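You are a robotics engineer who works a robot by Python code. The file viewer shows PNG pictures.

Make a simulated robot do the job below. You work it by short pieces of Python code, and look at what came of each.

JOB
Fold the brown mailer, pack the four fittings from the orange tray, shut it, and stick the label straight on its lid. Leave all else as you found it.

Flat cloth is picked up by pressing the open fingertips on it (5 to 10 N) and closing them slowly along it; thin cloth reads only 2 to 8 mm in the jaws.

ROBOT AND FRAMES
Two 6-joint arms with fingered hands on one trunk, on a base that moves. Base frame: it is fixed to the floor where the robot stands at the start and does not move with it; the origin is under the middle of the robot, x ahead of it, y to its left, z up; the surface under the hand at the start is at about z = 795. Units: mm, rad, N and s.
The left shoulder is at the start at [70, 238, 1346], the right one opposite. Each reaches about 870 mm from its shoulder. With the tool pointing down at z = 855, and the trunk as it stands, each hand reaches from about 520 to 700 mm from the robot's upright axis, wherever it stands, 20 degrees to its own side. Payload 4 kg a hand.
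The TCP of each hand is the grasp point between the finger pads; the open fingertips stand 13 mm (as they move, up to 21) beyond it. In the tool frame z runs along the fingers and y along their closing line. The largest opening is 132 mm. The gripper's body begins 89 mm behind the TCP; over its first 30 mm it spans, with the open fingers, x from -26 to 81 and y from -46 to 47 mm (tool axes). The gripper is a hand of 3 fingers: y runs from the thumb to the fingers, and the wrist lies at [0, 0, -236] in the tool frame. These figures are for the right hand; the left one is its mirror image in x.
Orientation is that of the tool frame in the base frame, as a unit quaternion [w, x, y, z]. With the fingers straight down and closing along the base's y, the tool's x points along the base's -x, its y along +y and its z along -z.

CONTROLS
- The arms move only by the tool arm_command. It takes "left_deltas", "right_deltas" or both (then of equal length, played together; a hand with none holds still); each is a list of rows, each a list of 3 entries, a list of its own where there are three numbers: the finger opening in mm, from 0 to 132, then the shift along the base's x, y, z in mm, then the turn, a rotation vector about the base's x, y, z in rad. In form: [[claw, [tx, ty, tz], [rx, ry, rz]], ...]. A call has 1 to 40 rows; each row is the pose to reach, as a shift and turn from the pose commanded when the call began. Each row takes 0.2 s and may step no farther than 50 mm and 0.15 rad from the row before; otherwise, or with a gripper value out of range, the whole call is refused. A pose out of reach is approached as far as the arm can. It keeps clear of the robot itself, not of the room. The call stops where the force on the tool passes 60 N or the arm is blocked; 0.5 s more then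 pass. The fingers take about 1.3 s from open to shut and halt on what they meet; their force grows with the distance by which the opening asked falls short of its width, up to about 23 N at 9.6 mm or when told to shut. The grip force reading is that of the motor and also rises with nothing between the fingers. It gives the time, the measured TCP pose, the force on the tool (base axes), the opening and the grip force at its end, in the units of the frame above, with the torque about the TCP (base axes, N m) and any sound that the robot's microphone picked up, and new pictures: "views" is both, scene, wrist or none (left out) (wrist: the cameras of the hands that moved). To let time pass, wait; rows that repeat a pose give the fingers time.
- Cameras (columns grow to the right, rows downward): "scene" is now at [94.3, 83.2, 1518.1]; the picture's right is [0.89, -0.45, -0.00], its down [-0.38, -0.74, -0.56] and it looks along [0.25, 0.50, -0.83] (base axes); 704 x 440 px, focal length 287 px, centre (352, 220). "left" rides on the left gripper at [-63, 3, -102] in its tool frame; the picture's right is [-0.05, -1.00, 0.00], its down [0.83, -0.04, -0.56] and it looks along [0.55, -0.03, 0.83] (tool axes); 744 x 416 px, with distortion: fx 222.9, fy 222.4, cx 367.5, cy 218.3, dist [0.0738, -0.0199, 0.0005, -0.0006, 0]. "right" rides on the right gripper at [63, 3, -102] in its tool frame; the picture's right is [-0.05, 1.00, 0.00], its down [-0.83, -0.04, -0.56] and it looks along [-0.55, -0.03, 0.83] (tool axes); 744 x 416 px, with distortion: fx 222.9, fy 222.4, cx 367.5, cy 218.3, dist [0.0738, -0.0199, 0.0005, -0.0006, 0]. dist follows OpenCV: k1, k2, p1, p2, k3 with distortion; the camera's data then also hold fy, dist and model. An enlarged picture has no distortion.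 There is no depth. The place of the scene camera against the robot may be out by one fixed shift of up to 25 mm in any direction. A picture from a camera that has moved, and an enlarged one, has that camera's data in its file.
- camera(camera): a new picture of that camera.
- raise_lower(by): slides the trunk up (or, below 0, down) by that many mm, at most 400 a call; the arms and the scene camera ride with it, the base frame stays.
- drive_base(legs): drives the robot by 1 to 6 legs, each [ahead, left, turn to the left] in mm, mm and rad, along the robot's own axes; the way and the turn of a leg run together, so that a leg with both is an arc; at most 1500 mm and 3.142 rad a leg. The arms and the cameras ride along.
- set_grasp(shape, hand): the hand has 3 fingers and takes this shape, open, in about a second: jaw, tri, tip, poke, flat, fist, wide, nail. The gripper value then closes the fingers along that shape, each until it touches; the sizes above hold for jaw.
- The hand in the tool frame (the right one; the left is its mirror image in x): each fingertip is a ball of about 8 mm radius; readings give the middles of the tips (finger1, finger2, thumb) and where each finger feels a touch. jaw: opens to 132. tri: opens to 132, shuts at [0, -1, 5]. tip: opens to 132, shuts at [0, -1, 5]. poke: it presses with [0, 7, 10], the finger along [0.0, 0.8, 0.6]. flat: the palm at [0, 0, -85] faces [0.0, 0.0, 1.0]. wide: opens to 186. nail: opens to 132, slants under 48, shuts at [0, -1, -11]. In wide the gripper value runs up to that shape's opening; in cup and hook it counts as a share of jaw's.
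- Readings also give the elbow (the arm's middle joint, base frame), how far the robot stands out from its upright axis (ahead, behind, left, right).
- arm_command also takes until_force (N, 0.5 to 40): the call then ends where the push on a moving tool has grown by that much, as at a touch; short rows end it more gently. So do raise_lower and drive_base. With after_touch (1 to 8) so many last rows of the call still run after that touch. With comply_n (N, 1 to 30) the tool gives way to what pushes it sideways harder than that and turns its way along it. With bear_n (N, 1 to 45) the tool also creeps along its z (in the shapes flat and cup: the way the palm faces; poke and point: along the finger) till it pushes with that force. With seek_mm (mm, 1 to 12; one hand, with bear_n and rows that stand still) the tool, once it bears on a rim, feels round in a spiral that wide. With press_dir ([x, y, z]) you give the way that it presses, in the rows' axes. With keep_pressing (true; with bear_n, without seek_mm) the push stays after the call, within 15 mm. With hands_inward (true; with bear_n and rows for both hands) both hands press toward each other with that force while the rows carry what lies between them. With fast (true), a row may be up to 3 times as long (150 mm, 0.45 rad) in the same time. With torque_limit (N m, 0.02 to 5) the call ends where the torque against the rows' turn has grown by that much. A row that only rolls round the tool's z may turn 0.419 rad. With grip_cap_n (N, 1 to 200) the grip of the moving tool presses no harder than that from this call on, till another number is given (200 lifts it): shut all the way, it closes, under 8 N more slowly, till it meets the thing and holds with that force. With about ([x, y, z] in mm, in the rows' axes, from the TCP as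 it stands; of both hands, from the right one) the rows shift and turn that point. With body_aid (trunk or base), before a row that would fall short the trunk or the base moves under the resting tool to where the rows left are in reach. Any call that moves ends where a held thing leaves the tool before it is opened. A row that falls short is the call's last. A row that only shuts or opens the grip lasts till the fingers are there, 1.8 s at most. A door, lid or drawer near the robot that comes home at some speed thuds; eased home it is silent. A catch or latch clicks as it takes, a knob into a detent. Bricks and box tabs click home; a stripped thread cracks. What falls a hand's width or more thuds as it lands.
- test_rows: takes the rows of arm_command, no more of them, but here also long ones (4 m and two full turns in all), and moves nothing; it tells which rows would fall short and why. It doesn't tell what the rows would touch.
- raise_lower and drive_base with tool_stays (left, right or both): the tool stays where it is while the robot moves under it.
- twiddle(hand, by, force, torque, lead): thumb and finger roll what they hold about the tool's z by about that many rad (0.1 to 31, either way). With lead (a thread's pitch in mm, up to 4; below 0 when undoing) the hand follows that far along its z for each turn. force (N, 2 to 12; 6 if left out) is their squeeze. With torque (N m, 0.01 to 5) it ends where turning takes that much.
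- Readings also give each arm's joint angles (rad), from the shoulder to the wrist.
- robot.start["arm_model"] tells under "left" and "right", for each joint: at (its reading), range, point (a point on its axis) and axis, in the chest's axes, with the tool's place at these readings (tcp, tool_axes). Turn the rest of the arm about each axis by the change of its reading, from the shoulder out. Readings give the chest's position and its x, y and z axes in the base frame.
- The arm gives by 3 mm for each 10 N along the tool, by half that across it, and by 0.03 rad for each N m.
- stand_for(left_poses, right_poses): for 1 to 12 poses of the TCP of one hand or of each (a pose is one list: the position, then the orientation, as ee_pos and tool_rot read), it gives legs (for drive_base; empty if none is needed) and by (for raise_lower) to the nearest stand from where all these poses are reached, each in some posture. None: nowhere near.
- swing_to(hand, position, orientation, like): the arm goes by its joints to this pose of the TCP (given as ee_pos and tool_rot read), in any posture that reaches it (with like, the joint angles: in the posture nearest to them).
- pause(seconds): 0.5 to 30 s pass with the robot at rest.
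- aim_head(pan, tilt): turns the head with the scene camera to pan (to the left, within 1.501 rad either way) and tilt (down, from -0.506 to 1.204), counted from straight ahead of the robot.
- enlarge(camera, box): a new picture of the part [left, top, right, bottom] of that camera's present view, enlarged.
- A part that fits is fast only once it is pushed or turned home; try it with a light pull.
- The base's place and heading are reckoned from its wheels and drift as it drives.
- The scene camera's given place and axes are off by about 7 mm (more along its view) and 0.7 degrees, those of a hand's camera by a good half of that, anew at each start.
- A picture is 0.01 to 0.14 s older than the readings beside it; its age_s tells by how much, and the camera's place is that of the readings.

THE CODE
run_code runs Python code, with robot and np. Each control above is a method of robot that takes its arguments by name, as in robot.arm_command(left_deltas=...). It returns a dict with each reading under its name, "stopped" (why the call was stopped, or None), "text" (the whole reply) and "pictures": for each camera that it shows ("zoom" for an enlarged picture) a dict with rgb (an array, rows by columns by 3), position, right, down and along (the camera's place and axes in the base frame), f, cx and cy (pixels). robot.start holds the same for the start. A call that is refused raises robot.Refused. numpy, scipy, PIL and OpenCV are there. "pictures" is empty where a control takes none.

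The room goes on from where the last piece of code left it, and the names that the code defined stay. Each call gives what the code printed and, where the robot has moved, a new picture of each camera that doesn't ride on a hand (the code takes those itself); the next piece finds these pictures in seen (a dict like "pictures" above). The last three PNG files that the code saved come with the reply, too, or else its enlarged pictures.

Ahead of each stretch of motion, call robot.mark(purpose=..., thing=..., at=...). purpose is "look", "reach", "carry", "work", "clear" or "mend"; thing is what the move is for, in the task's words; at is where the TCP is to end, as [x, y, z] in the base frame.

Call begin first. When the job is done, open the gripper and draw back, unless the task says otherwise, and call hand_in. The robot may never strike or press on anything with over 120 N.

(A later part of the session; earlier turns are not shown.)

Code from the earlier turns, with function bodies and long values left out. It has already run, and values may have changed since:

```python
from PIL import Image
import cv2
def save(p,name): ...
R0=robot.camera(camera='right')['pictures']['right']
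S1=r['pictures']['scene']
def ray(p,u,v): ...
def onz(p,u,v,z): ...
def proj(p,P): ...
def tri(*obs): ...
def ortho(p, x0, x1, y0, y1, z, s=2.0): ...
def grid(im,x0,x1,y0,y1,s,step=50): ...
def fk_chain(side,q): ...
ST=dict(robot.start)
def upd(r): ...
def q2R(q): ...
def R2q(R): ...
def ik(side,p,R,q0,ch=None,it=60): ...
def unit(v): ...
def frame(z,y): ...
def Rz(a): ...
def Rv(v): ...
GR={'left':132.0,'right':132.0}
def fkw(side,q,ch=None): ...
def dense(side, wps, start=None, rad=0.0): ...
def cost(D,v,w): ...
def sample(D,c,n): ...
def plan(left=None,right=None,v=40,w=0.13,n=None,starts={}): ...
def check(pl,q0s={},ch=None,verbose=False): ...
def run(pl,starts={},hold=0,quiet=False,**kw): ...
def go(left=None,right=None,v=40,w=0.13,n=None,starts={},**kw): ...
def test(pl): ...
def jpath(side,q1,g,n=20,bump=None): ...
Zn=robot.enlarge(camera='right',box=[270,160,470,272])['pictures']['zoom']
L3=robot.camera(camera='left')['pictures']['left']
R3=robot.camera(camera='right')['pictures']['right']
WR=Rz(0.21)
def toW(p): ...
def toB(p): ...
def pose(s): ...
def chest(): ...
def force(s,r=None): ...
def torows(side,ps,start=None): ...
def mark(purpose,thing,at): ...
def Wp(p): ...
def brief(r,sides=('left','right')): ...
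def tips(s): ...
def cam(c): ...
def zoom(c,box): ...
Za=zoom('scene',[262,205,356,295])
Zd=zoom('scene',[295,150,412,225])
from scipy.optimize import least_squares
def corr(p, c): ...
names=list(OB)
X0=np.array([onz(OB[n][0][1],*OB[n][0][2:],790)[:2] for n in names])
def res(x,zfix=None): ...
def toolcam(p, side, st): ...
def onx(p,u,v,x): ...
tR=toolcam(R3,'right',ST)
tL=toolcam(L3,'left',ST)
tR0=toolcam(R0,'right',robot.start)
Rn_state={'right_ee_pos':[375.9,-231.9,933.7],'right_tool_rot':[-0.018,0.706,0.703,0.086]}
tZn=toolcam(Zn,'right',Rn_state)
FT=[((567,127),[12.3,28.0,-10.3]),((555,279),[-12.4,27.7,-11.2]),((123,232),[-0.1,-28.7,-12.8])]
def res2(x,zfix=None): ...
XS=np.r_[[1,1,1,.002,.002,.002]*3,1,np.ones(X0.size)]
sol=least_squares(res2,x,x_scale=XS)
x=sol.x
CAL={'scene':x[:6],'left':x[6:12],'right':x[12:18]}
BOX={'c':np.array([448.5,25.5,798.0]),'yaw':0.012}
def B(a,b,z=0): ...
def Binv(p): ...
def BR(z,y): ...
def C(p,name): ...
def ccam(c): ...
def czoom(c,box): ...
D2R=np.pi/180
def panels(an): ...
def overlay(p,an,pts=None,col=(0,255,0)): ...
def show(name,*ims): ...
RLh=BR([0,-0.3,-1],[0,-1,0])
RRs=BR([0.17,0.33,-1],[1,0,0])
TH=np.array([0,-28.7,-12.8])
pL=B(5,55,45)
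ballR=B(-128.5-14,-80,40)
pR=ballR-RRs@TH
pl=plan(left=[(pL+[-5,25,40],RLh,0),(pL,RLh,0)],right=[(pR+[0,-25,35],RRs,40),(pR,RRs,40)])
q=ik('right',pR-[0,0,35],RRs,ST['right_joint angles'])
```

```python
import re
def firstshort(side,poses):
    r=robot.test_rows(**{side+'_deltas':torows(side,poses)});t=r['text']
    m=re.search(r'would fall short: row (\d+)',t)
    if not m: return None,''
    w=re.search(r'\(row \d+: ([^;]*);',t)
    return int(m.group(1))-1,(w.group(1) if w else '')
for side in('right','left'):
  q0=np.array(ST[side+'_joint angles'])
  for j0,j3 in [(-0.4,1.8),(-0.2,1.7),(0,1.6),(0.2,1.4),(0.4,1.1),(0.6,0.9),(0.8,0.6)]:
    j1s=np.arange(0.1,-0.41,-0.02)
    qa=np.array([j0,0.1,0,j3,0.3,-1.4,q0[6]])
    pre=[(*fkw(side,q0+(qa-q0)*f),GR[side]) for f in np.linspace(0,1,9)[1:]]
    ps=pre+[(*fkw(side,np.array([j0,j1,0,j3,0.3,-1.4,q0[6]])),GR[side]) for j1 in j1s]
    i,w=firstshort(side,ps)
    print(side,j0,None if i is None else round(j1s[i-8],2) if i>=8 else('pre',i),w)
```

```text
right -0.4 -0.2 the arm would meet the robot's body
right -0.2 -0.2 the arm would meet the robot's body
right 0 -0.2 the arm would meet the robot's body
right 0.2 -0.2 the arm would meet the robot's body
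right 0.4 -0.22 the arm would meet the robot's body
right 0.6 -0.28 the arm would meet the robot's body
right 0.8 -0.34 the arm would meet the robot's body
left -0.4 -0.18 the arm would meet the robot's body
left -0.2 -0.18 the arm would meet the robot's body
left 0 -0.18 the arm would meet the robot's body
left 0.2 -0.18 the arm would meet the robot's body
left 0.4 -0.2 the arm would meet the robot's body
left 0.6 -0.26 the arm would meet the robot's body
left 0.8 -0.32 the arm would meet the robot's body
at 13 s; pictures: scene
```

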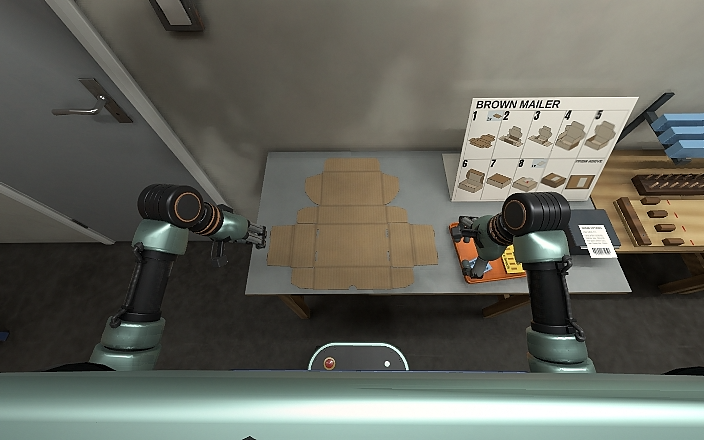

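```python
def bodym(q): return q[1]-(-0.16-0.3*max(0,q[0]-0.35))
def check(pl,q0s={},ch=None,verbose=False):
    ok=True
    for s,ps in pl.items():
        q=np.array(q0s.get(s,ST[s+'_joint angles']),float);worst=0;mm=np.full(6,9.);jump=0;bm=9
        for i,(p,R,g) in enumerate(ps):
            q1,e,mg,pts=ik(s,p,R,q,ch);jump=max(jump,np.abs(q1-q).max());q=q1;worst=max(worst,e);mm=np.minimum(mm,mg);bm=min(bm,bodym(q))
            if verbose or e>2 or bodym(q)<-.005: print('  ',s,i,p,q,round(e,1),round(bodym(q),3))
        print(s,len(ps),'rows; err',round(worst,1),'margins',mm,'body',round(bm,3),'jump',round(jump,2),'q_end',q);ok&=(worst<2)and(bm>-.02)
    return ok
def HR(side,tilt,pitch,roll):
    # tilt: fingers point inward; pitch: fingers point ahead; roll 0: tool y ahead (thumb near), 90: tool y inward (thumb outside)
    s=1 if side=='right' else -1
    R0_=frame([0,0,-1],[np.cos(roll*D2R),s*np.sin(roll*D2R),0])
    return Rz(BOX['yaw'])@Rv([0,-pitch*D2R,0])@Rv([s*tilt*D2R,0,0])@R0_
def feas(side,p,R,dz=0,dx=0,dy=0):
    cp,cR=chest();q,e,mg,pts=ik(side,p,R,[0.1,0,0,1.4,0.1,-1.4,-0.5],(cp+[dx,dy,dz],cR),40)
    return (e<1 and bodym(q)>0.005 and mg.min()>0.03),q
def mintilt(side,P,off,pitch,roll,**k):
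    for t in range(0,70,2):
        R=HR(side,t,pitch,roll)
        if feas(side,P-R@np.array(off,float),R,**k)[0]: return t
for dz in(0,50):
    print('dz',dz)
    print(' left scoop front',[(b,mintilt('left',B(-135,b,8),TH,12,0,dz=dz)) for b in(80,92)],'at 90deg',mintilt('left',B(-76,90,50),TH,12,0,dz=dz),'120',mintilt('left',B(-48,90,50),TH,12,0,dz=dz))
    print(' right hold',[(b,p,mintilt('right',B(5,b,8),[0,0,0],p,0,dz=dz)) for b in(-60,-85) for p in(0,25)])
    print(' left dust',[(p,mintilt('left',B(195,158,8),TH,p,90,dz=dz)) for p in(0,10,20,30,40)])
```

```text
dz 0
 left scoop front [(80, 24), (92, 22)] at 90deg 22 120 20
 right hold [(-60, 0, 34), (-60, 25, 36), (-85, 0, 28), (-85, 25, 30)]
 left dust [(0, None), (10, None), (20, 0), (30, 0), (40, 0)]
dz 50
 left scoop front [(80, 22), (92, 18)] at 90deg 20 120 18
 right hold [(-60, 0, 32), (-60, 25, 34), (-85, 0, 26), (-85, 25, 28)]
 left dust [(0, None), (10, None), (20, None), (30, None), (40, None)]
at 13 s; pictures: none, as the robot has not moved
```

```python
mark('reach','brown mailer',pose('right')[0]+[0,50,0])
r=upd(robot.drive_base(legs=[[0,50,0]]));brief(r);print(r['robot x, y, heading'],chest()[0])
Za2=czoom('scene',[275,205,465,300]);R4=ccam('right');L4=ccam('left')
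show('o.png',overlay(Za2,{}),overlay(R4,{}),overlay(L4,{}))
```

```text
t 14.9 stopped: None
  left [400.9 299.7 940.1] F [ 0.3  1.2 -0.4] M [-0.03  0.03 -0.02] w 0.1 gf 22.9
  right [ 377.6 -178.6  931.9] F [-0.1  1.  -0.6] M [-0.03  0.01 -0.01] w 39.9 gf 0.0
[-1.0, 464.9, 0.208] [   4.7    55.64 1405.5 ]
at 15 s; pictures: scene, o.png
```

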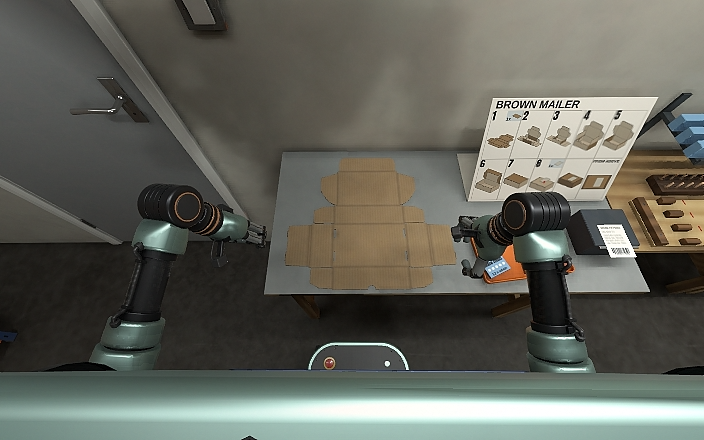

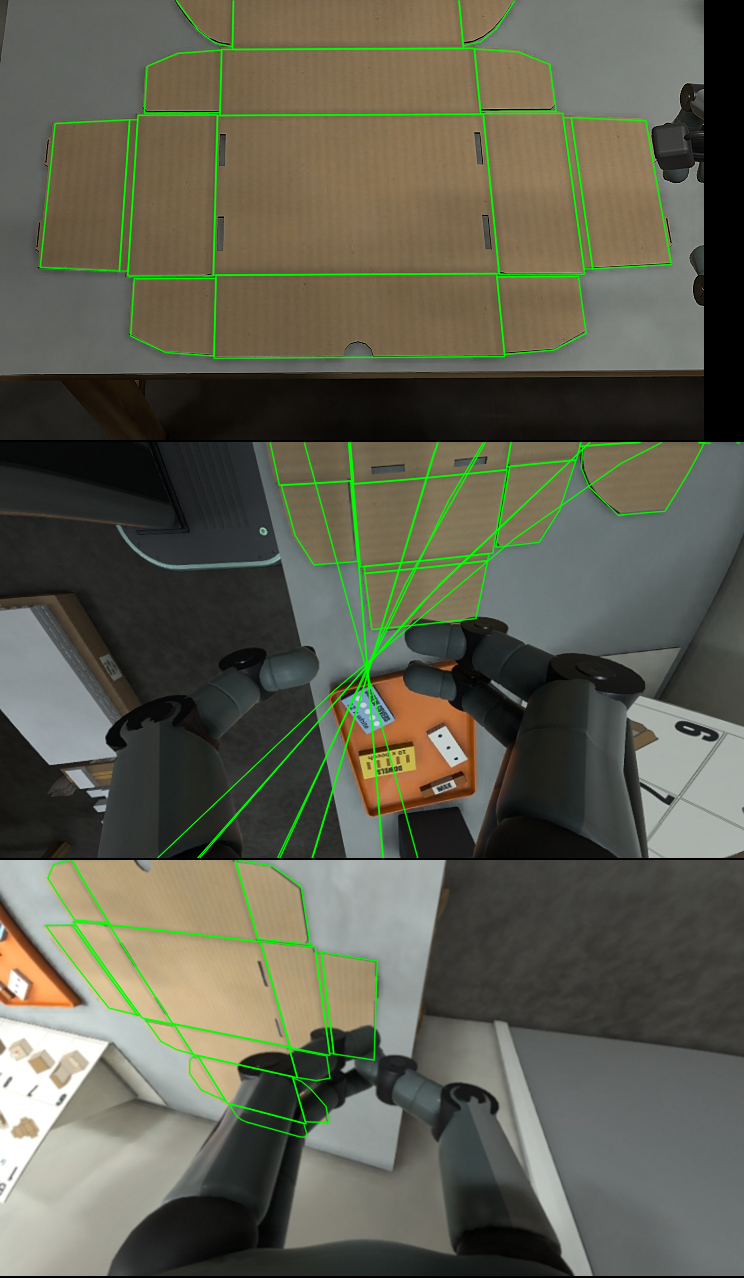

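```python
def overlay(p,an,pts=None,col=(0,255,0),only=None):
    im=p['rgb'].copy()
    for n,P in panels(an).items():
        if only and n not in only: continue
        Q=np.array([B(*q) for q in P]);Q=np.concatenate([np.linspace(Q[i],Q[(i+1)%len(Q)],12) for i in range(len(Q))])
        d=Q-p['position'];ok=(d@p['along'])/np.linalg.norm(d,axis=1)>0.44
        uv=proj(p,Q);ok&=np.abs(uv).max(1)<4000
        for i in range(len(Q)-1):
            if ok[i] and ok[i+1]: cv2.line(im,tuple((uv[i]*8).astype(int)),tuple((uv[i+1]*8).astype(int)),col,1,cv2.LINE_AA,3)
    if pts is not None:
        for u,v in proj(p,pts): cv2.drawMarker(im,(int(u),int(v)),(255,0,0),cv2.MARKER_CROSS,8,1)
    return im
RLh=HR('left',32,0,90);RRs=HR('right',22,12,0)
pL=B(5,72,32);pR=B(-128.5-13,-92,36)-RRs@TH
pl=plan(left=[(pL+[-10,50,45],RLh,0),(pL,RLh,0)],right=[(pR+[0,-30,30],RRs,40),(pR,RRs,40)],v=35)
check(pl);test(pl)
print(feas('right',pR-[0,0,30],RRs),feas('left',pL-[0,0,25],RLh))
```

```text
left 7 rows; err 0.0 margins [1.05 0.25 0.57 2.26 0.33 1.41] body 0.004 jump 0.12 q_end [ 0.13 -0.16  0.    1.33  0.41 -1.45 -1.59]
right 7 rows; err 0.0 margins [0.77 0.27 0.44 2.49 0.28 2.84] body 0.029 jump 0.08 q_end [-0.38 -0.13  0.    1.86  0.29 -1.32 -0.16]
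every row is in reach
left fingertips at the last pose, as now bent (base frame): [[420.0, 593.0, 829.0], [443.0, 599.0, 829.0], [431.0, 600.0, 828.0]]
right fingertips at the last pose, as now bent (base frame): [[374.0, 430.0, 849.0], [381.0, 408.0, 840.0], [323.0, 406.0, 834.0]]
(np.True_, array([-0.36, -0.12,  0.  ,  1.75,  0.31, -1.23, -0.18])) (np.True_, array([ 0.15, -0.15,  0.  ,  1.22,  0.42, -1.37, -1.62]))
at 15 s; pictures: scene
```

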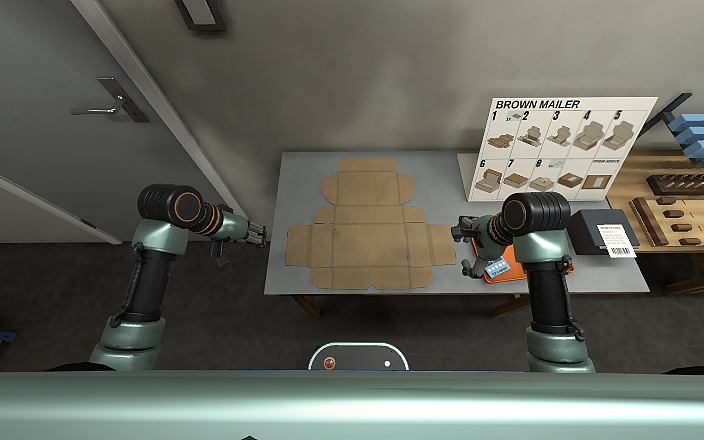

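```python
mark('reach','brown mailer',pR)
r=run(pl)
mark('work','brown mailer',B(5,72,10))
p,R=pose('left')
r=run(plan(left=[(B(5,72,0),RLh,0)],v=4),until_force=3)
print(tips('left'),ST['left_fingertips'])
def press(side,n,d=(0,0,-1),rows=3,**kw):
    r=upd(robot.arm_command(**{side+'_deltas':[[GR[side],[0,0,0],[0,0,0]]]*rows},bear_n=n,press_dir=[float(v) for v in WR@np.array(d,float)],**kw));brief(r);return r
r=press('left',10,keep_pressing=True)
print(r['text'])
print(tips('left'),tips('right'))
R5=ccam('right');Z=czoom('right',[200,130,480,290])
show('o.png',overlay(R5,{},tips('right')),overlay(Z,{},tips('right')),overlay(ccam('left'),{},tips('left')))
```

```text
t 17.5 stopped: None
  left [453.1  97.4 831.6] F [ 0.1 -0.5  0. ] M [ 0.01 -0.05  0.04] w 0.1 gf 22.7
  right [339.1 -67.2 830.2] F [-0.4  0.2  0. ] M [-0.06  0.02 -0.01] w 39.9 gf 0.2
t 19.6 stopped: stopped in row 8 (left hand): the force on the tool changed by as much as was asked; the commanded pose now lies on the row's line, as far along as the tool got
  left [452.6  96.5 810.2] F [-0.  -0.7  2.6] M [-0.01  0.03  0.  ] w 0.1 gf 18.5
  right [339.3 -67.3 830. ] F [ 0.3  0.1 -0.7] M [ 0.04 -0.02  0.02] w 39.9 gf 0.1
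[[440.7   92.06 807.72]
 [464.49  92.65 807.48]
 [452.65  96.83 807.38]] [[-11.9, 2.3, 4.4], [11.9, 1.9, 4.4], [0.1, -1.8, 2.2]]
t 20.8 stopped: None
  left [453.7  97.1 809.3] F [-1.3  1.2 10.3] M [-0.   -0.02  0.  ] w 0.1 gf 6.0
  right [338.7 -67.2 830.1] F [ 0.7 -0.1 -0.8] M [0.01 0.02 0.02] w 39.9 gf 0.0
  > left_mean force: [-1.36, 0.51, 7.68]
  > left_touch: [-, -, [-0.8, 0.0, 7.7]]
  > right_mean force: [-0.09, -0.21, 0.18]
time_s: 20.8
left_ee_pos: [431.2, 601.1, 809.3]
left_tool_rot: [0.277, 0.954, 0.106, 0.03]
left_contact_force: [-1.5, 0.9, 10.3]
left_mean force: [-1.36, 0.51, 7.68]
left_still pressing with: 10
left_moment: [0.0, -0.02, 0.0]
left_grip_width: 0.1
left_grasp_force: 6.0
left_shape: jaw
left_fingertips: [[-12.8, 3.7, 4.6], [12.4, 3.9, 4.9], [0.0, -1.1, 2.3]]
left_touch: [-, -, [-0.8, 0.0, 7.7]]
left_joint angles: [0.147, -0.141, 0.0, 1.232, 0.435, -1.381, -1.623]
left_elbow: [98.8, 682.7, 1097.6]
right_ee_pos: [353.0, 416.5, 830.1]
right_tool_rot: [-0.084, 0.593, 0.776, 0.198]
right_contact_force: [0.7, 0.0, -0.8]
right_mean force: [-0.09, -0.21, 0.18]
right_moment: [0.01, 0.02, 0.02]
right_grip_width: 39.9
right_grasp_force: 0.0
right_shape: nail
right_fingertips: [[12.3, 28.0, -10.3], [-12.4, 27.7, -11.2], [-0.1, -28.7, -12.8]]
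right_joint angles: [-0.375, -0.122, 0.0, 1.868, 0.293, -1.323, -0.162]
right_elbow: [20.0, 264.2, 1100.1]
left joints allow a turn about the tool's z of: [1.396, -4.538]
trunk travel left (down, up): [-852.0, 88.0]
robot x, y, heading: [-0.9, 464.5, 0.208]
stands out: [490.0, 235.0, 300.0, 299.0]
chest position: [-2.4, 462.2, 1406.6]
chest axes: [[0.9785, 0.2061, -0.0003], [-0.2061, 0.9785, 0.0], [0.0002, 0.0001, 1.0]]
head pan, tilt: [0.0, 1.098]
[[440.96  91.33 807.41]
 [466.16  91.27 807.23]
 [453.7   96.75 806.77]] [[363.07 -59.25 849.75]
 [364.87 -82.48 841.49]
 [308.28 -72.52 835.72]]
at 21 s; pictures: scene, o.png
```

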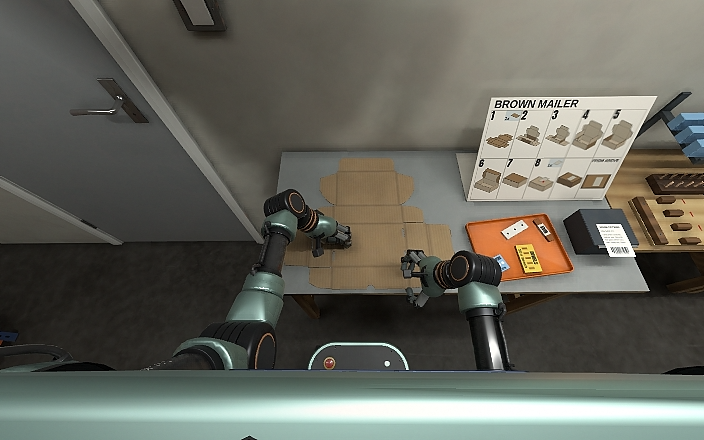

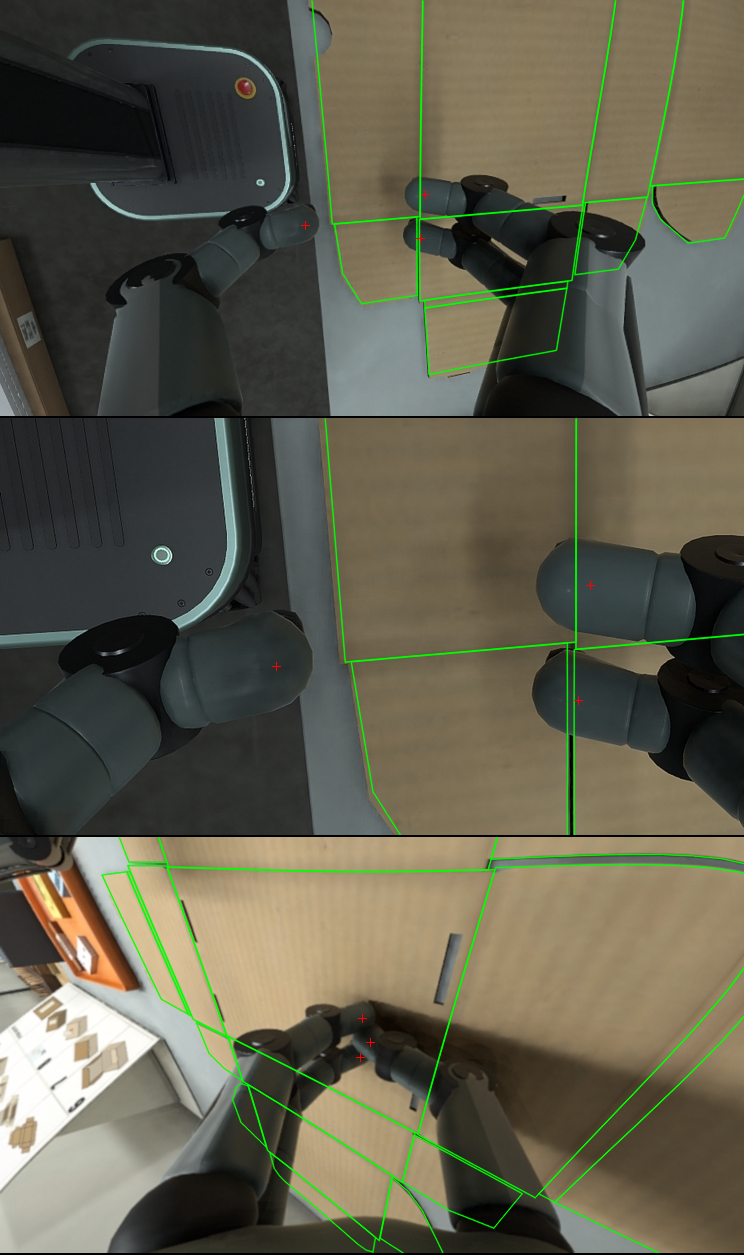

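```python
BOX['c'][2]=798.0
p,R=pose('right')
mark('reach','brown mailer front wall',p-[0,0,30])
r=run(plan(right=[(p-[0,0,20],RRs,40)],v=20),quiet=True)
r=run(plan(right=[(p-[0,0,36],RRs,40)],v=2),until_force=2)
print(tips('right'))
Z=czoom('right',[230,150,450,273])
show('o.png',overlay(Z,{},tips('right')))
```

```text
t 23.9 stopped: stopped in row 8 (right hand): the force on the tool changed by as much as was asked; the commanded pose now lies on the row's line, as far along as the tool got
  left [453.4  97.8 808. ] F [-1.9  1.9  9.7] M [-0.07  0.07 -0.02] w 0.1 gf 4.5
  right [339.6 -68.2 799.5] F [0.1 0.4 0.9] M [-0.02  0.06  0.01] w 39.9 gf 0.1
  > left_touch: [-, -, [0.2, 0.8, 7.6]]
  > right_touch: [-, -, [-5.7, -28.5, -4.8]]
[[363.96 -60.25 819.17]
 [365.76 -83.49 810.94]
 [309.18 -73.51 805.09]]
at 24 s; pictures: scene, o.png
```

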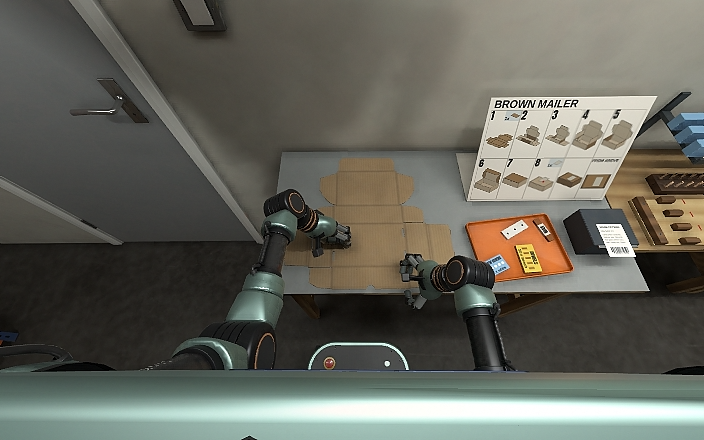

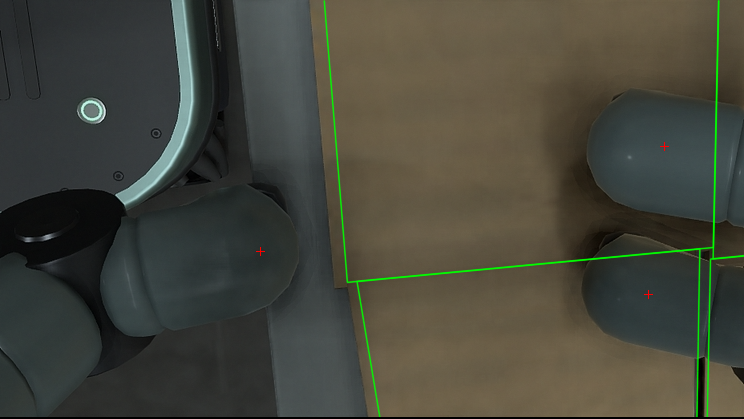

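```python
mark('work','brown mailer front wall',p+[14,0,-30])
p,R=pose('right')
r=run(plan(right=[(p+[14,0,0],R,40)],v=2),until_force=6)
print(tips('right'),ST['right_fingertips'])
Z=czoom('right',[230,150,450,273]);Zs=czoom('scene',[350,250,467,310])
show('o.png',overlay(Z,{},tips('right')),overlay(Zs,{}))
```

```text
t 25.9 stopped: stopped in row 7 (right hand): the force on the tool changed by as much as was asked; the commanded pose now lies on the row's line, as far along as the tool got
  left [452.8  98.  808.9] F [0.1 1.3 9.7] M [-0.02  0.    0.  ] w 0.1 gf 5.0
  right [347.6 -68.9 799.1] F [-2.   0.2  1.6] M [-0.03  0.07  0.  ] w 39.9 gf 0.0
  > right_touch: [-, -, [-5.2, -27.9, -2.3]]
[[372.08 -60.94 818.55]
 [373.81 -84.16 810.25]
 [317.17 -74.21 804.98]] [[12.3, 28.0, -10.3], [-12.4, 27.7, -11.2], [-0.1, -28.7, -12.8]]
at 26 s; pictures: scene, o.png
```

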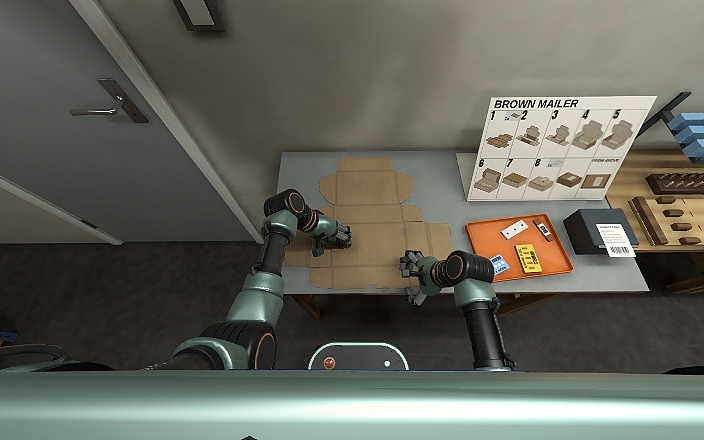

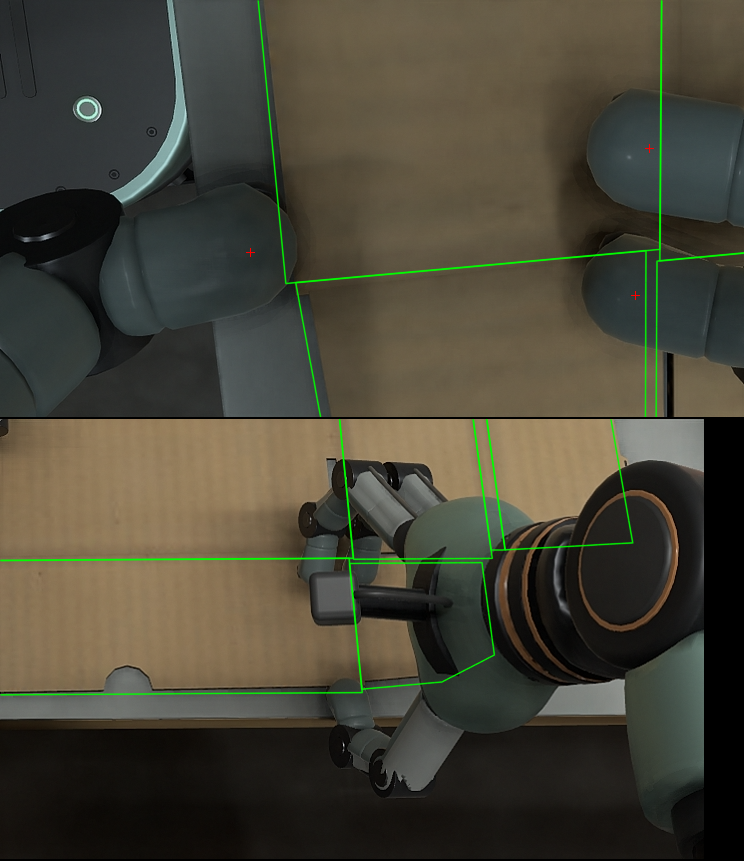

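```python
p,R=pose('right')
mark('work','brown mailer front wall',p+[2,0,12])
r=run(plan(right=[(p+[0.5,0,12],R,40)],v=2),bear_n=3.5,press_dir=[float(v) for v in WR@np.array([1.,0,0])])
print(tips('right'),ST['right_fingertips'])
Z=czoom('right',[200,100,500,273]);Zs=czoom('scene',[330,235,467,310])
show('o.png',overlay(Z,{},tips('right')),overlay(Zs,{}),overlay(ccam('left'),{}))
```

```text
t 27.6 stopped: None
  left [454.2  97.7 809.1] F [-0.9 -0.   9.2] M [-0.06 -0.01 -0.01] w 0.1 gf 5.0
  right [354.5 -67.1 811.6] F [ 0.8 -0.6  0.6] M [ 0.02 -0.01 -0.03] w 39.2 gf 0.0
[[378.91 -59.24 831.21]
 [380.57 -82.49 822.99]
 [324.03 -72.22 817.27]] [[12.3, 28.0, -10.3], [-12.4, 27.7, -11.2], [-0.1, -28.7, -12.8]]
at 28 s; pictures: scene, o.png
```

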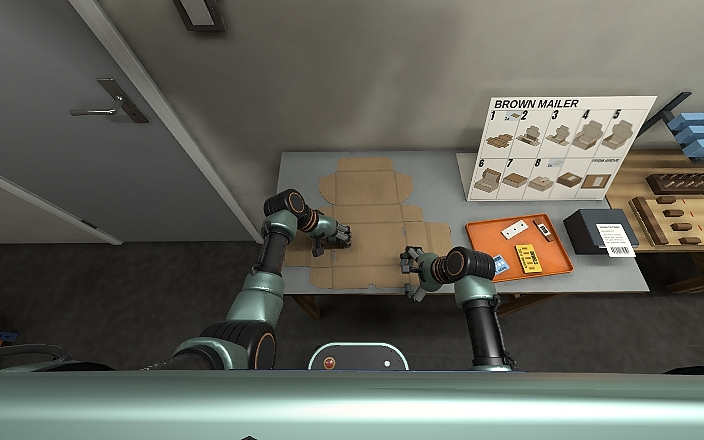

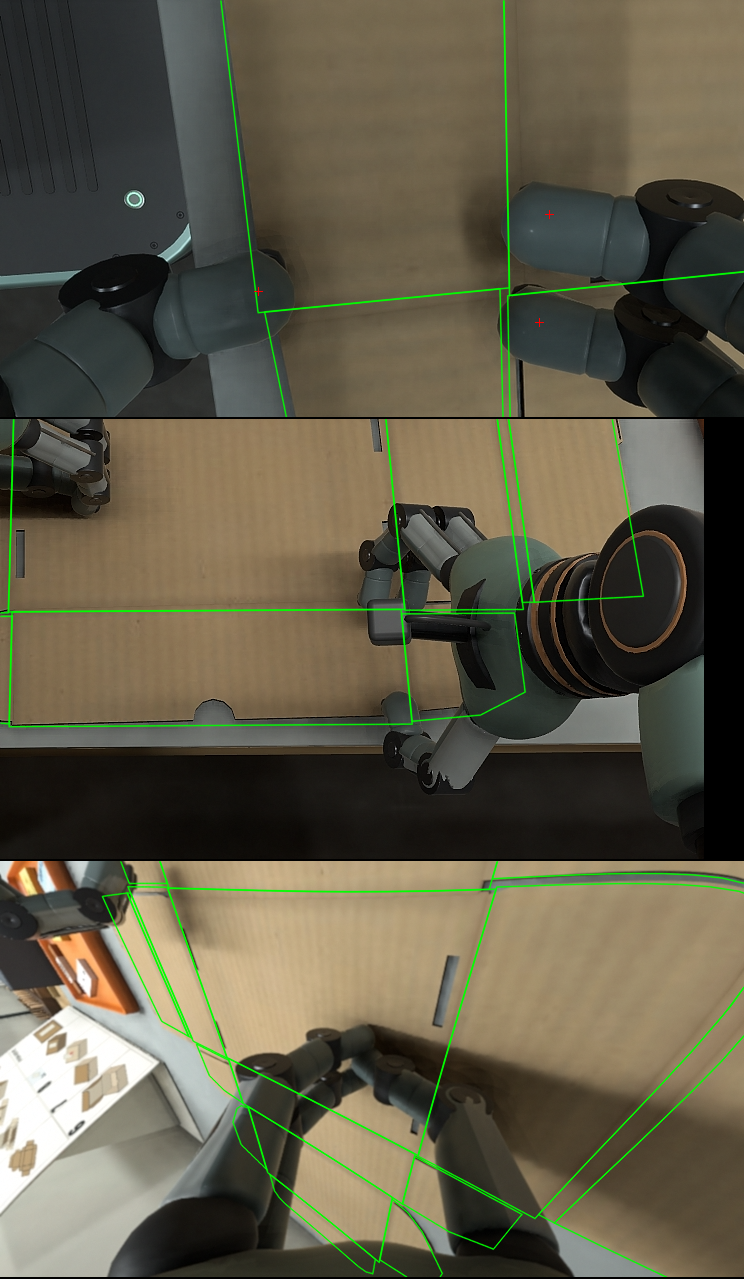

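```python
Sg=ccam('scene');Za3=czoom('scene',[275,150,470,300])
print('poster',onz(Sg,474,200,796),onz(Sg,613,198,796),'tray',[onz(Sg,u,v,815) for u,v in[(466,224),(549,214),(573,272),(478,282)]],'table edge',onz(Sg,266,294,796),onz(Sg,640,292,796))
print('poster top',tri((Sg,491,97),(C(Wp(S1),'scene'),315,183)),'bottom',tri((Sg,474,200),(C(Wp(S1),'scene'),317,280)))
def handpts(side,g,shape='jaw'):
    # spheres (x,y,z,r) in the tool frame
    if shape=='nail' and g<60:
        h=g/2+8;ch=[(28,-92,13),(h+34,-54+(40-g)*.3,11),(h+21,-19,9.5),(h,-11,8)]
    else:
        f=np.clip(g/132,0,1);h=g/2+8
        ch=[(28,-92,13),(36+26*f,-40-10*f,11),(h+14*(1-f)+2*f,-10-5*f,9.5),(h,4.5,8)]
    S=[]
    for x,sg in((12,1),(-12,1),(0,-1)):
        for (y0,z0,r0),(y1,z1,r1) in zip(ch[:-1],ch[1:]):
            for t in np.linspace(0,1,6): S.append((x,sg*(y0+(y1-y0)*t),z0+(z1-z0)*t,r0+(r1-r0)*t))
    for y in(-19,0,19):
        for z in(-112,-130): S.append((0,y,z,28))
    for z in(-155,-175,-195): S.append((0,0,z,38))
    S.append((0,0,-236,56))
    m=1 if side=='right' else -1
    for x_,z_,r_ in((66,-106,18),(52,-118,9),(40,-126,9)): S.append((m*x_,0,z_,r_))
    return np.array(S,float)
def handw(side,p,R,g,shape='jaw'):
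    S=handpts(side,g,shape);return S[:,:3]@R.T+p,S[:,3]
def polydist(X,P):
    n=unit(np.cross(P[1]-P[0],P[2]-P[1]));d=(X-P[0])@n;Y=X-np.outer(d,n);ins=np.ones(len(X),bool);de=np.full(len(X),1e9)
    for i in range(len(P)):
        a,b=P[i],P[(i+1)%len(P)];ins&=(np.cross(b-a,Y-a)@n)>=0
        t=np.clip((X-a)@(b-a)/((b-a)@(b-a)),0,1);de=np.minimum(de,np.linalg.norm(X-a-np.outer(t,b-a),axis=1))
    return np.where(ins,np.abs(d),de)
def part(i): return ['f1','f2','th'][i//18]+['prox','mid','tip'][(i%18)//6] if i<54 else 'body' if i<60 else 'wrist' if i<64 else 'cam'
def clear(side,p,R,g,an,shape='jaw',lim=8):
    X,r=handw(side,p,R,g,shape);Xb=Binv(X);out={}
    for n,P in panels(an).items():
        d=polydist(Xb,P)-r-1.2;i=d.argmin()
        if d[i]<lim: out[n]=(round(float(d[i]),1),part(i))
    d=np.where(X[:,0]>=310,X[:,2]-796,np.where(X[:,2]<796,310-X[:,0],np.hypot(310-X[:,0],X[:,2]-796)))-r;i=d.argmin()
    if d[i]<lim: out['table']=(round(float(d[i]),1),part(i))
    return out
def handgap(a,b):
    Xa,ra=handw('left',*a);Xb,rb=handw('right',*b)
    return round(float((np.linalg.norm(Xa[:,None]-Xb[None],axis=2)-ra[:,None]-rb[None]).min()),1)
def fitbox(obs):
    # obs: (picture,u,v,(a,b,z))
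    def f(x):
        return np.concatenate([proj(p,np.r_[x[:2],BOX['c'][2]]+Rz(x[2])@np.array(q,float))[0]-[u,v] for p,u,v,q in obs])
    s=least_squares(f,np.r_[BOX['c'][:2],BOX['yaw']]);BOX['c'][:2]=s.x[:2];BOX['yaw']=float(s.x[2]);print(BOX,np.abs(s.fun).max())
show('o.png',overlay(Za3,{}))
```

```text
poster [ 600.74 -304.51  796.  ] [ 610.13 -740.4   796.  ] tray [array([ 507.67, -256.72,  815.  ]), array([ 542.  , -508.44,  815.  ]), array([ 365.29, -518.9 ,  815.  ]), array([ 336.7 , -258.67,  815.  ])] table edge [306.3  303.69 796.  ] [ 317.15 -693.43  796.  ]
poster top (array([ 758.09, -282.7 , 1047.71]), [1.4, 1.4]) bottom (array([ 577.19, -287.41,  827.99]), [3.7, 3.7])
at 28 s; pictures: o.png
```

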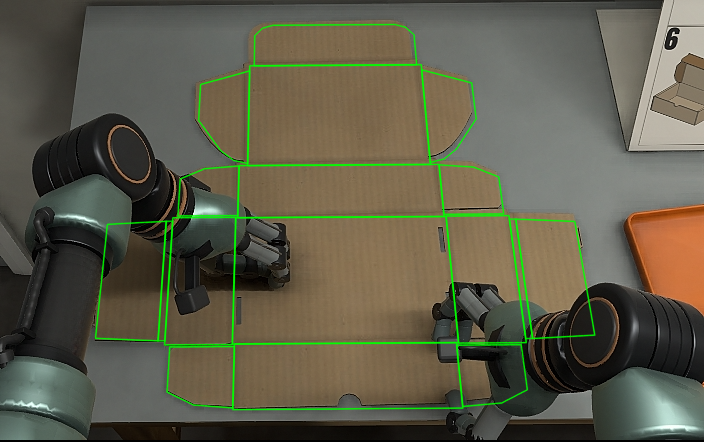

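```python
fitbox([(Za3,578,213,(60,-237,0)),(Za3,94,340,(-60,237,0)),(Za3,441.5,239,(35,-100.5,0)),(Za3,350,407,(-128.5,0,0)),(Za3,238,311,(-35,100.5,0))])
def HR(side,tilt,pitch,roll,yaw=0):
    s=1 if side=='right' else -1
    R0_=frame([0,0,-1],[np.cos(roll*D2R),s*np.sin(roll*D2R),0])
    return Rz(BOX['yaw']-s*yaw*D2R)@Rv([0,-pitch*D2R,0])@Rv([s*tilt*D2R,0,0])@R0_
TO=np.array([0,-75.5,4.0])  # thumb ball, open hand
DR=np.array([-108.,0,0])
Rw=HR('right',52,12,0,8)
pw=B(185,-185,30)+DR-Rw@TO
p,R=pose('right')
pl=plan(right=[(p+[10,-15,35],None,60),(pw+[-50,10,30],Rw,132),(pw,Rw,132)])
check(pl);test(pl)
for p_,R_,g in pl['right']: print(p_,clear('right',p_,R_,g,{}))
X,r_=handw('right',pw,Rw,132);n=unit([-1,0,.63]);d=(X-[600,0,796])@n-r_;print('poster',d[X[:,1]-r_<-285].min())
pL,RL_=pose('left');print(feas('left',pL+DR,RL_))
for t in(32,36,40,44): print(t,feas('left',B(-56,72,5)+DR,HR('left',t,0,90)),feas('left',B(0,72,10)+DR,HR('left',t,20,90)))
```

```text
{'c': array([451.04,  25.14, 798.  ]), 'yaw': 0.028916386881113317} 5.3026281218953955
   right 7 [ 605.86 -165.67  846.11] [ 0.84  0.23  0.    0.03  1.21 -1.21 -0.84] 26.0 0.54
right 8 rows; err 26.0 margins [0.86 0.33 0.   1.65 0.62 2.16] body 0.085 jump 0.58 q_end [ 0.84  0.23  0.    0.03  1.21 -1.21 -0.84]
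right hand would fall short: row 8 (row 8: the arm is stretched; short by 22.0 mm and 0.0 rad; the last pose is in reach with the trunk moved by -150.0 mm; with body_aid the robot looks for a place from which the rows are in reach)
right fingertips at the last pose, as now bent (base frame): [[659.0, 376.0, 868.0], [664.0, 362.0, 849.0], [606.0, 362.0, 847.0]]
[364.21 -81.63 845.57] {}
[398.73 -95.24 851.88] {}
[ 434.03 -108.81  857.32] {}
[ 469.32 -122.39  862.76] {}
[ 504.62 -135.96  868.21] {}
[ 539.92 -149.54  873.65] {}
[ 573.56 -159.21  865.48] {}
[ 605.86 -165.67  846.11] {}
poster 45.53125132942428
(np.False_, array([-0.19, -0.18,  0.  ,  1.58,  0.4 , -1.42, -1.66]))
32 (np.False_, array([-0.38, -0.22,  0.  ,  1.71,  0.37, -1.37, -1.7 ])) (np.False_, array([-0.41, -0.22,  0.  ,  1.71,  0.45, -1.06, -1.93]))
36 (np.False_, array([-0.37, -0.17,  0.  ,  1.69,  0.49, -1.36, -1.71])) (np.False_, array([-0.39, -0.17,  0.  ,  1.68,  0.57, -1.07, -1.97]))
40 (np.True_, array([-0.36, -0.12,  0.  ,  1.65,  0.61, -1.35, -1.74])) (np.True_, array([-0.37, -0.12,  0.  ,  1.64,  0.7 , -1.07, -2.01]))
44 (np.True_, array([-0.35, -0.08,  0.  ,  1.61,  0.72, -1.33, -1.77])) (np.True_, array([-0.35, -0.08,  0.  ,  1.59,  0.82, -1.08, -2.06]))
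at 28 s; pictures: scene
```

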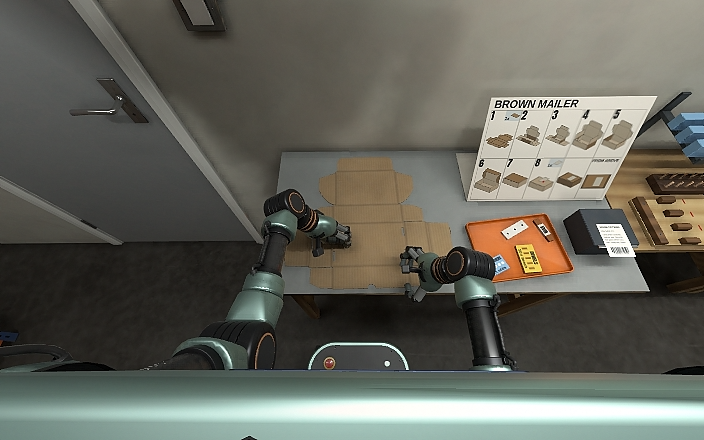

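```python
DR=np.array([-109.,24,0])
for yaw in(12,18,24):
  for g in(100,132):
    Rw=HR('right',50,12,0,yaw);To=np.array([0,-g/2-9,4.]);pw=B(180,-185,12)+DR-Rw@To
    print(yaw,g,feas('right',pw,Rw),(pw+Rw@np.array([-12,g/2+8,5.])-DR-BOX['c']))
for t in(32,34,36): print(t,feas('left',B(-56,72,5)+DR,HR('left',t,0,90)),feas('left',B(0,72,10)+DR,HR('left',t,20,90)))
print(feas('left',pL+DR,RL_))
```

```text
12 100 (np.True_, array([ 0.7 ,  0.2 ,  0.  ,  0.21,  1.23, -1.11, -0.75])) [ 298.62 -207.47   26.71]
12 132 (np.False_, array([ 0.59,  0.2 ,  0.  ,  0.47,  1.18, -1.14, -0.59])) [ 329.41 -213.09   33.36]
18 100 (np.True_, array([ 0.48,  0.21,  0.  ,  0.61,  1.22, -1.09, -0.5 ])) [ 295.1  -219.16   26.71]
18 132 (np.True_, array([ 0.59,  0.21,  0.  ,  0.43,  1.23, -1.08, -0.58])) [ 325.14 -227.97   33.36]
24 100 (np.True_, array([ 0.37,  0.22,  0.  ,  0.78,  1.22, -1.02, -0.37])) [ 290.38 -230.43   26.71]
24 132 (np.True_, array([ 0.44,  0.22,  0.  ,  0.68,  1.23, -1.02, -0.41])) [ 319.33 -242.33   33.36]
32 (np.True_, array([-0.38, -0.14,  0.  ,  1.73,  0.44, -1.38, -1.68])) (np.True_, array([-0.41, -0.14,  0.  ,  1.73,  0.52, -1.06, -1.91]))
34 (np.True_, array([-0.38, -0.11,  0.  ,  1.71,  0.5 , -1.37, -1.69])) (np.True_, array([-0.4 , -0.11,  0.  ,  1.71,  0.58, -1.07, -1.93]))
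36 (np.True_, array([-0.37, -0.09,  0.  ,  1.7 ,  0.56, -1.36, -1.7 ])) (np.True_, array([-0.39, -0.09,  0.  ,  1.69,  0.64, -1.07, -1.95]))
(np.True_, array([-0.19, -0.11,  0.  ,  1.6 ,  0.47, -1.43, -1.65]))
at 28 s; pictures: none, as the robot has not moved
```

```python
Rw=HR('right',50,12,0,18);G1=100;To=np.array([0,-G1/2-9,4.])
pw=B(180,-180,32)+DR-Rw@To
p,R=pose('right')
mark('reach','brown mailer lid',pw)
r=go(right=[(p+[10,-10,30],None,55),(pw+[-50,10,20],Rw,G1),(pw,Rw,G1)])
pL,RL_=pose('left')
mark('work','brown mailer',pL+DR)
DOWN=[0.,0.,-1.]
r=go(left=[(pL+DR,RL_,0)],v=14,bear_n=7,press_dir=DOWN)
BOX['c']+=DR
Za4=czoom('scene',[265,170,465,345])
show('o.png',overlay(Za4,{}),overlay(ccam('left'),{}),overlay(ccam('right'),{}))
```

```text
right 7 rows; err 0.0 margins [0.87 0.33 0.68 1.69 0.64 2.62] body 0.085 jump 0.3 q_end [ 0.41  0.21  0.    0.79  1.18 -1.12 -0.38]
t 29.6 stopped: None
  left [454.2  97.6 809.2] F [-0.   0.7  8.9] M [-0.05 -0.04  0.02] w 0.1 gf 5.0
  right [ 580.3 -148.1  845.1] F [-0.5 -0.1 -0.6] M [0.   0.   0.01] w 97.8 gf 0.1
left 8 rows; err 0.0 margins [0.96 0.27 0.91 2.4  0.58 1.35] body 0.026 jump 0.06 q_end [-0.2  -0.11  0.    1.6   0.46 -1.43 -1.65]
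t 31.6 stopped: None
  left [346.2 120.8 809.4] F [ 2.9 -0.1  8.4] M [-0.11 -0.02  0.01] w 0.1 gf 5.0
  right [ 580.1 -147.4  846. ] F [ 0.  -0.7  0.3] M [-0.01  0.03  0.02] w 97.8 gf 0.0
at 32 s; pictures: scene, o.png
```

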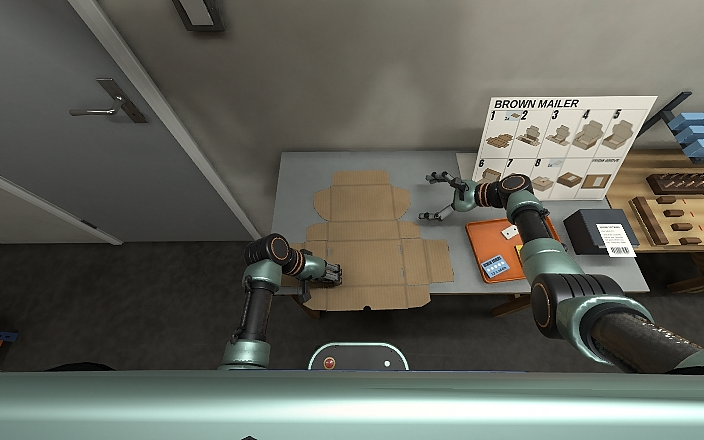

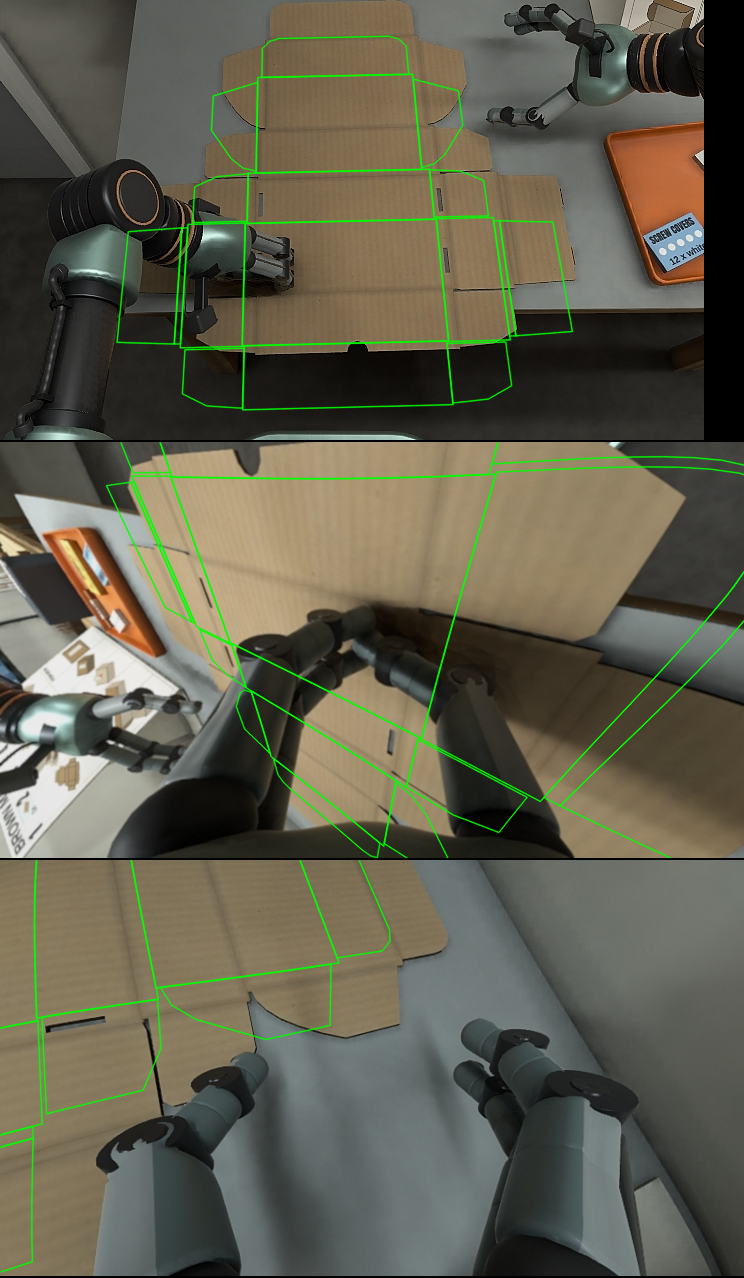

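```python
fitbox([(Za4,576,280,(-60,-237,0)),(Za4,439.5,199,(35,-100.5,0)),(Za4,446,260,(-35,-100.5,0)),(Za4,357,352,(-128.5,0,0)),(Za4,261,204,(35,100.5,0))])
print(Binv(pose('left')[0]))
DR=np.array([340-BOX['c'][0],50-BOX['c'][1],0]);print(DR)
Rd=HR('right',46,0,0,14);Fo=np.array([-12,G1/2+8,5.])
pd=B(225,-55,9)-Rd@Fo
print(feas('right',pd,Rd),feas('right',pd+DR,Rd),clear('right',pd,Rd,G1,{}),ST['right_fingertips'])
pL,RL_=pose('left');pLs=B(-57,76,18)+DR
pl=plan(left=[(pL+[0,0,7],RL_,0),(pLs,RL_,0)],right=[(pd+[0,0,12],Rd,G1)],v=30);check(pl)
show('o.png',overlay(Za4,{}))
```

```text
{'c': array([395.89,  38.11, 798.  ]), 'yaw': 0.030261377717693088} 1.3840735743988262
[-47.18  84.14  11.4 ]
[-55.89  11.89   0.  ]
(np.True_, array([ 0.55, -0.05,  0.  ,  0.57,  0.86, -1.08, -0.18])) (np.True_, array([ 0.27, -0.08,  0.  ,  0.99,  0.77, -1.18, -0.05])) {'lid': (0.1, 'f2tip'), 'table': (3.3, 'f2tip')} [[12.3, 58.0, 5.5], [-12.3, 57.8, 5.3], [0.7, -59.5, 4.4]]
left 6 rows; err 0.0 margins [0.75 0.28 0.73 2.4  0.56 1.32] body 0.035 jump 0.04 q_end [-0.4  -0.13  0.    1.78  0.46 -1.42 -1.68]
right 6 rows; err 0.0 margins [1.55 0.35 0.65 1.74 0.86 2.68] body 0.155 jump 0.08 q_end [ 0.5  -0.05  0.    0.68  0.83 -1.13 -0.12]
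at 32 s; pictures: o.png
```

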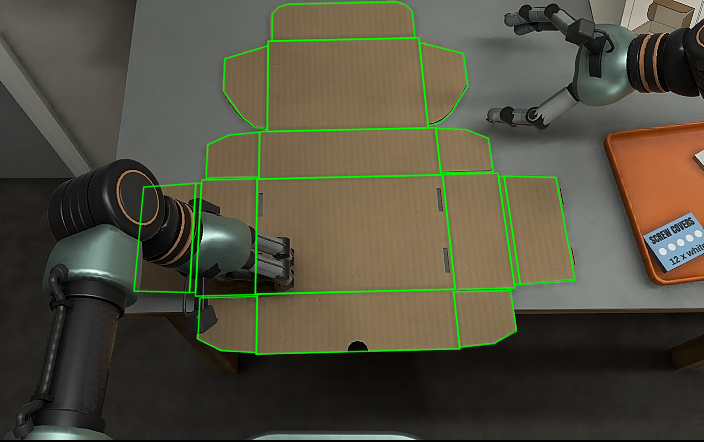

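```python
mark('mend','brown mailer',pd)
r=run(pl)
r=run(plan(right=[(pd-[0,0,6],Rd,G1)],v=3),until_force=2)
p,R=pose('right')
mark('work','brown mailer',p+DR)
r=go(right=[(p+DR,R,G1)],v=12,bear_n=4,press_dir=DOWN)
BOX['c']+=DR
Za4=czoom('scene',[265,170,465,345])
show('o.png',overlay(Za4,{}))
```

```text
t 34.0 stopped: None
  left [277.7 124.9 811.7] F [-0.5  0.4 -0.5] M [-0.01  0.01  0.02] w 0.1 gf 22.7
  right [569.2   7.9 831.3] F [ 0.1  0.2 -1.3] M [ 0.02 -0.    0.02] w 97.8 gf 0.0
t 35.9 stopped: stopped in row 6 (right hand): the force on the tool changed by as much as was asked; the commanded pose now lies on the row's line, as far along as the tool got
  left [277.7 124.7 812. ] F [0.4 0.  0.3] M [0.01 0.03 0.01] w 0.1 gf 23.4
  right [567.3   8.1 818.8] F [-0.4  0.3  1.2] M [ 0.03 -0.03  0.03] w 98.7 gf 0.1
  > right_touch: [-, [-16.4, 61.2, 13.6], -]
right 5 rows; err 0.0 margins [1.42 0.32 0.65 2.04 0.83 2.87] body 0.076 jump 0.09 q_end [ 0.27 -0.08  0.    0.99  0.76 -1.18 -0.05]
t 37.5 stopped: None
  left [277.3 124.8 812.1] F [ 0.4 -0.2 -0.8] M [-0.01 -0.02  0.02] w 0.1 gf 23.4
  right [511.9  19.  818.4] F [ 1.  -1.4  4.9] M [-0.08 -0.28 -0.06] w 100.3 gf 0.1
  > right_touch: [-, [-15.3, 63.3, 13.4], -]
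at 38 s; pictures: scene, o.png
```

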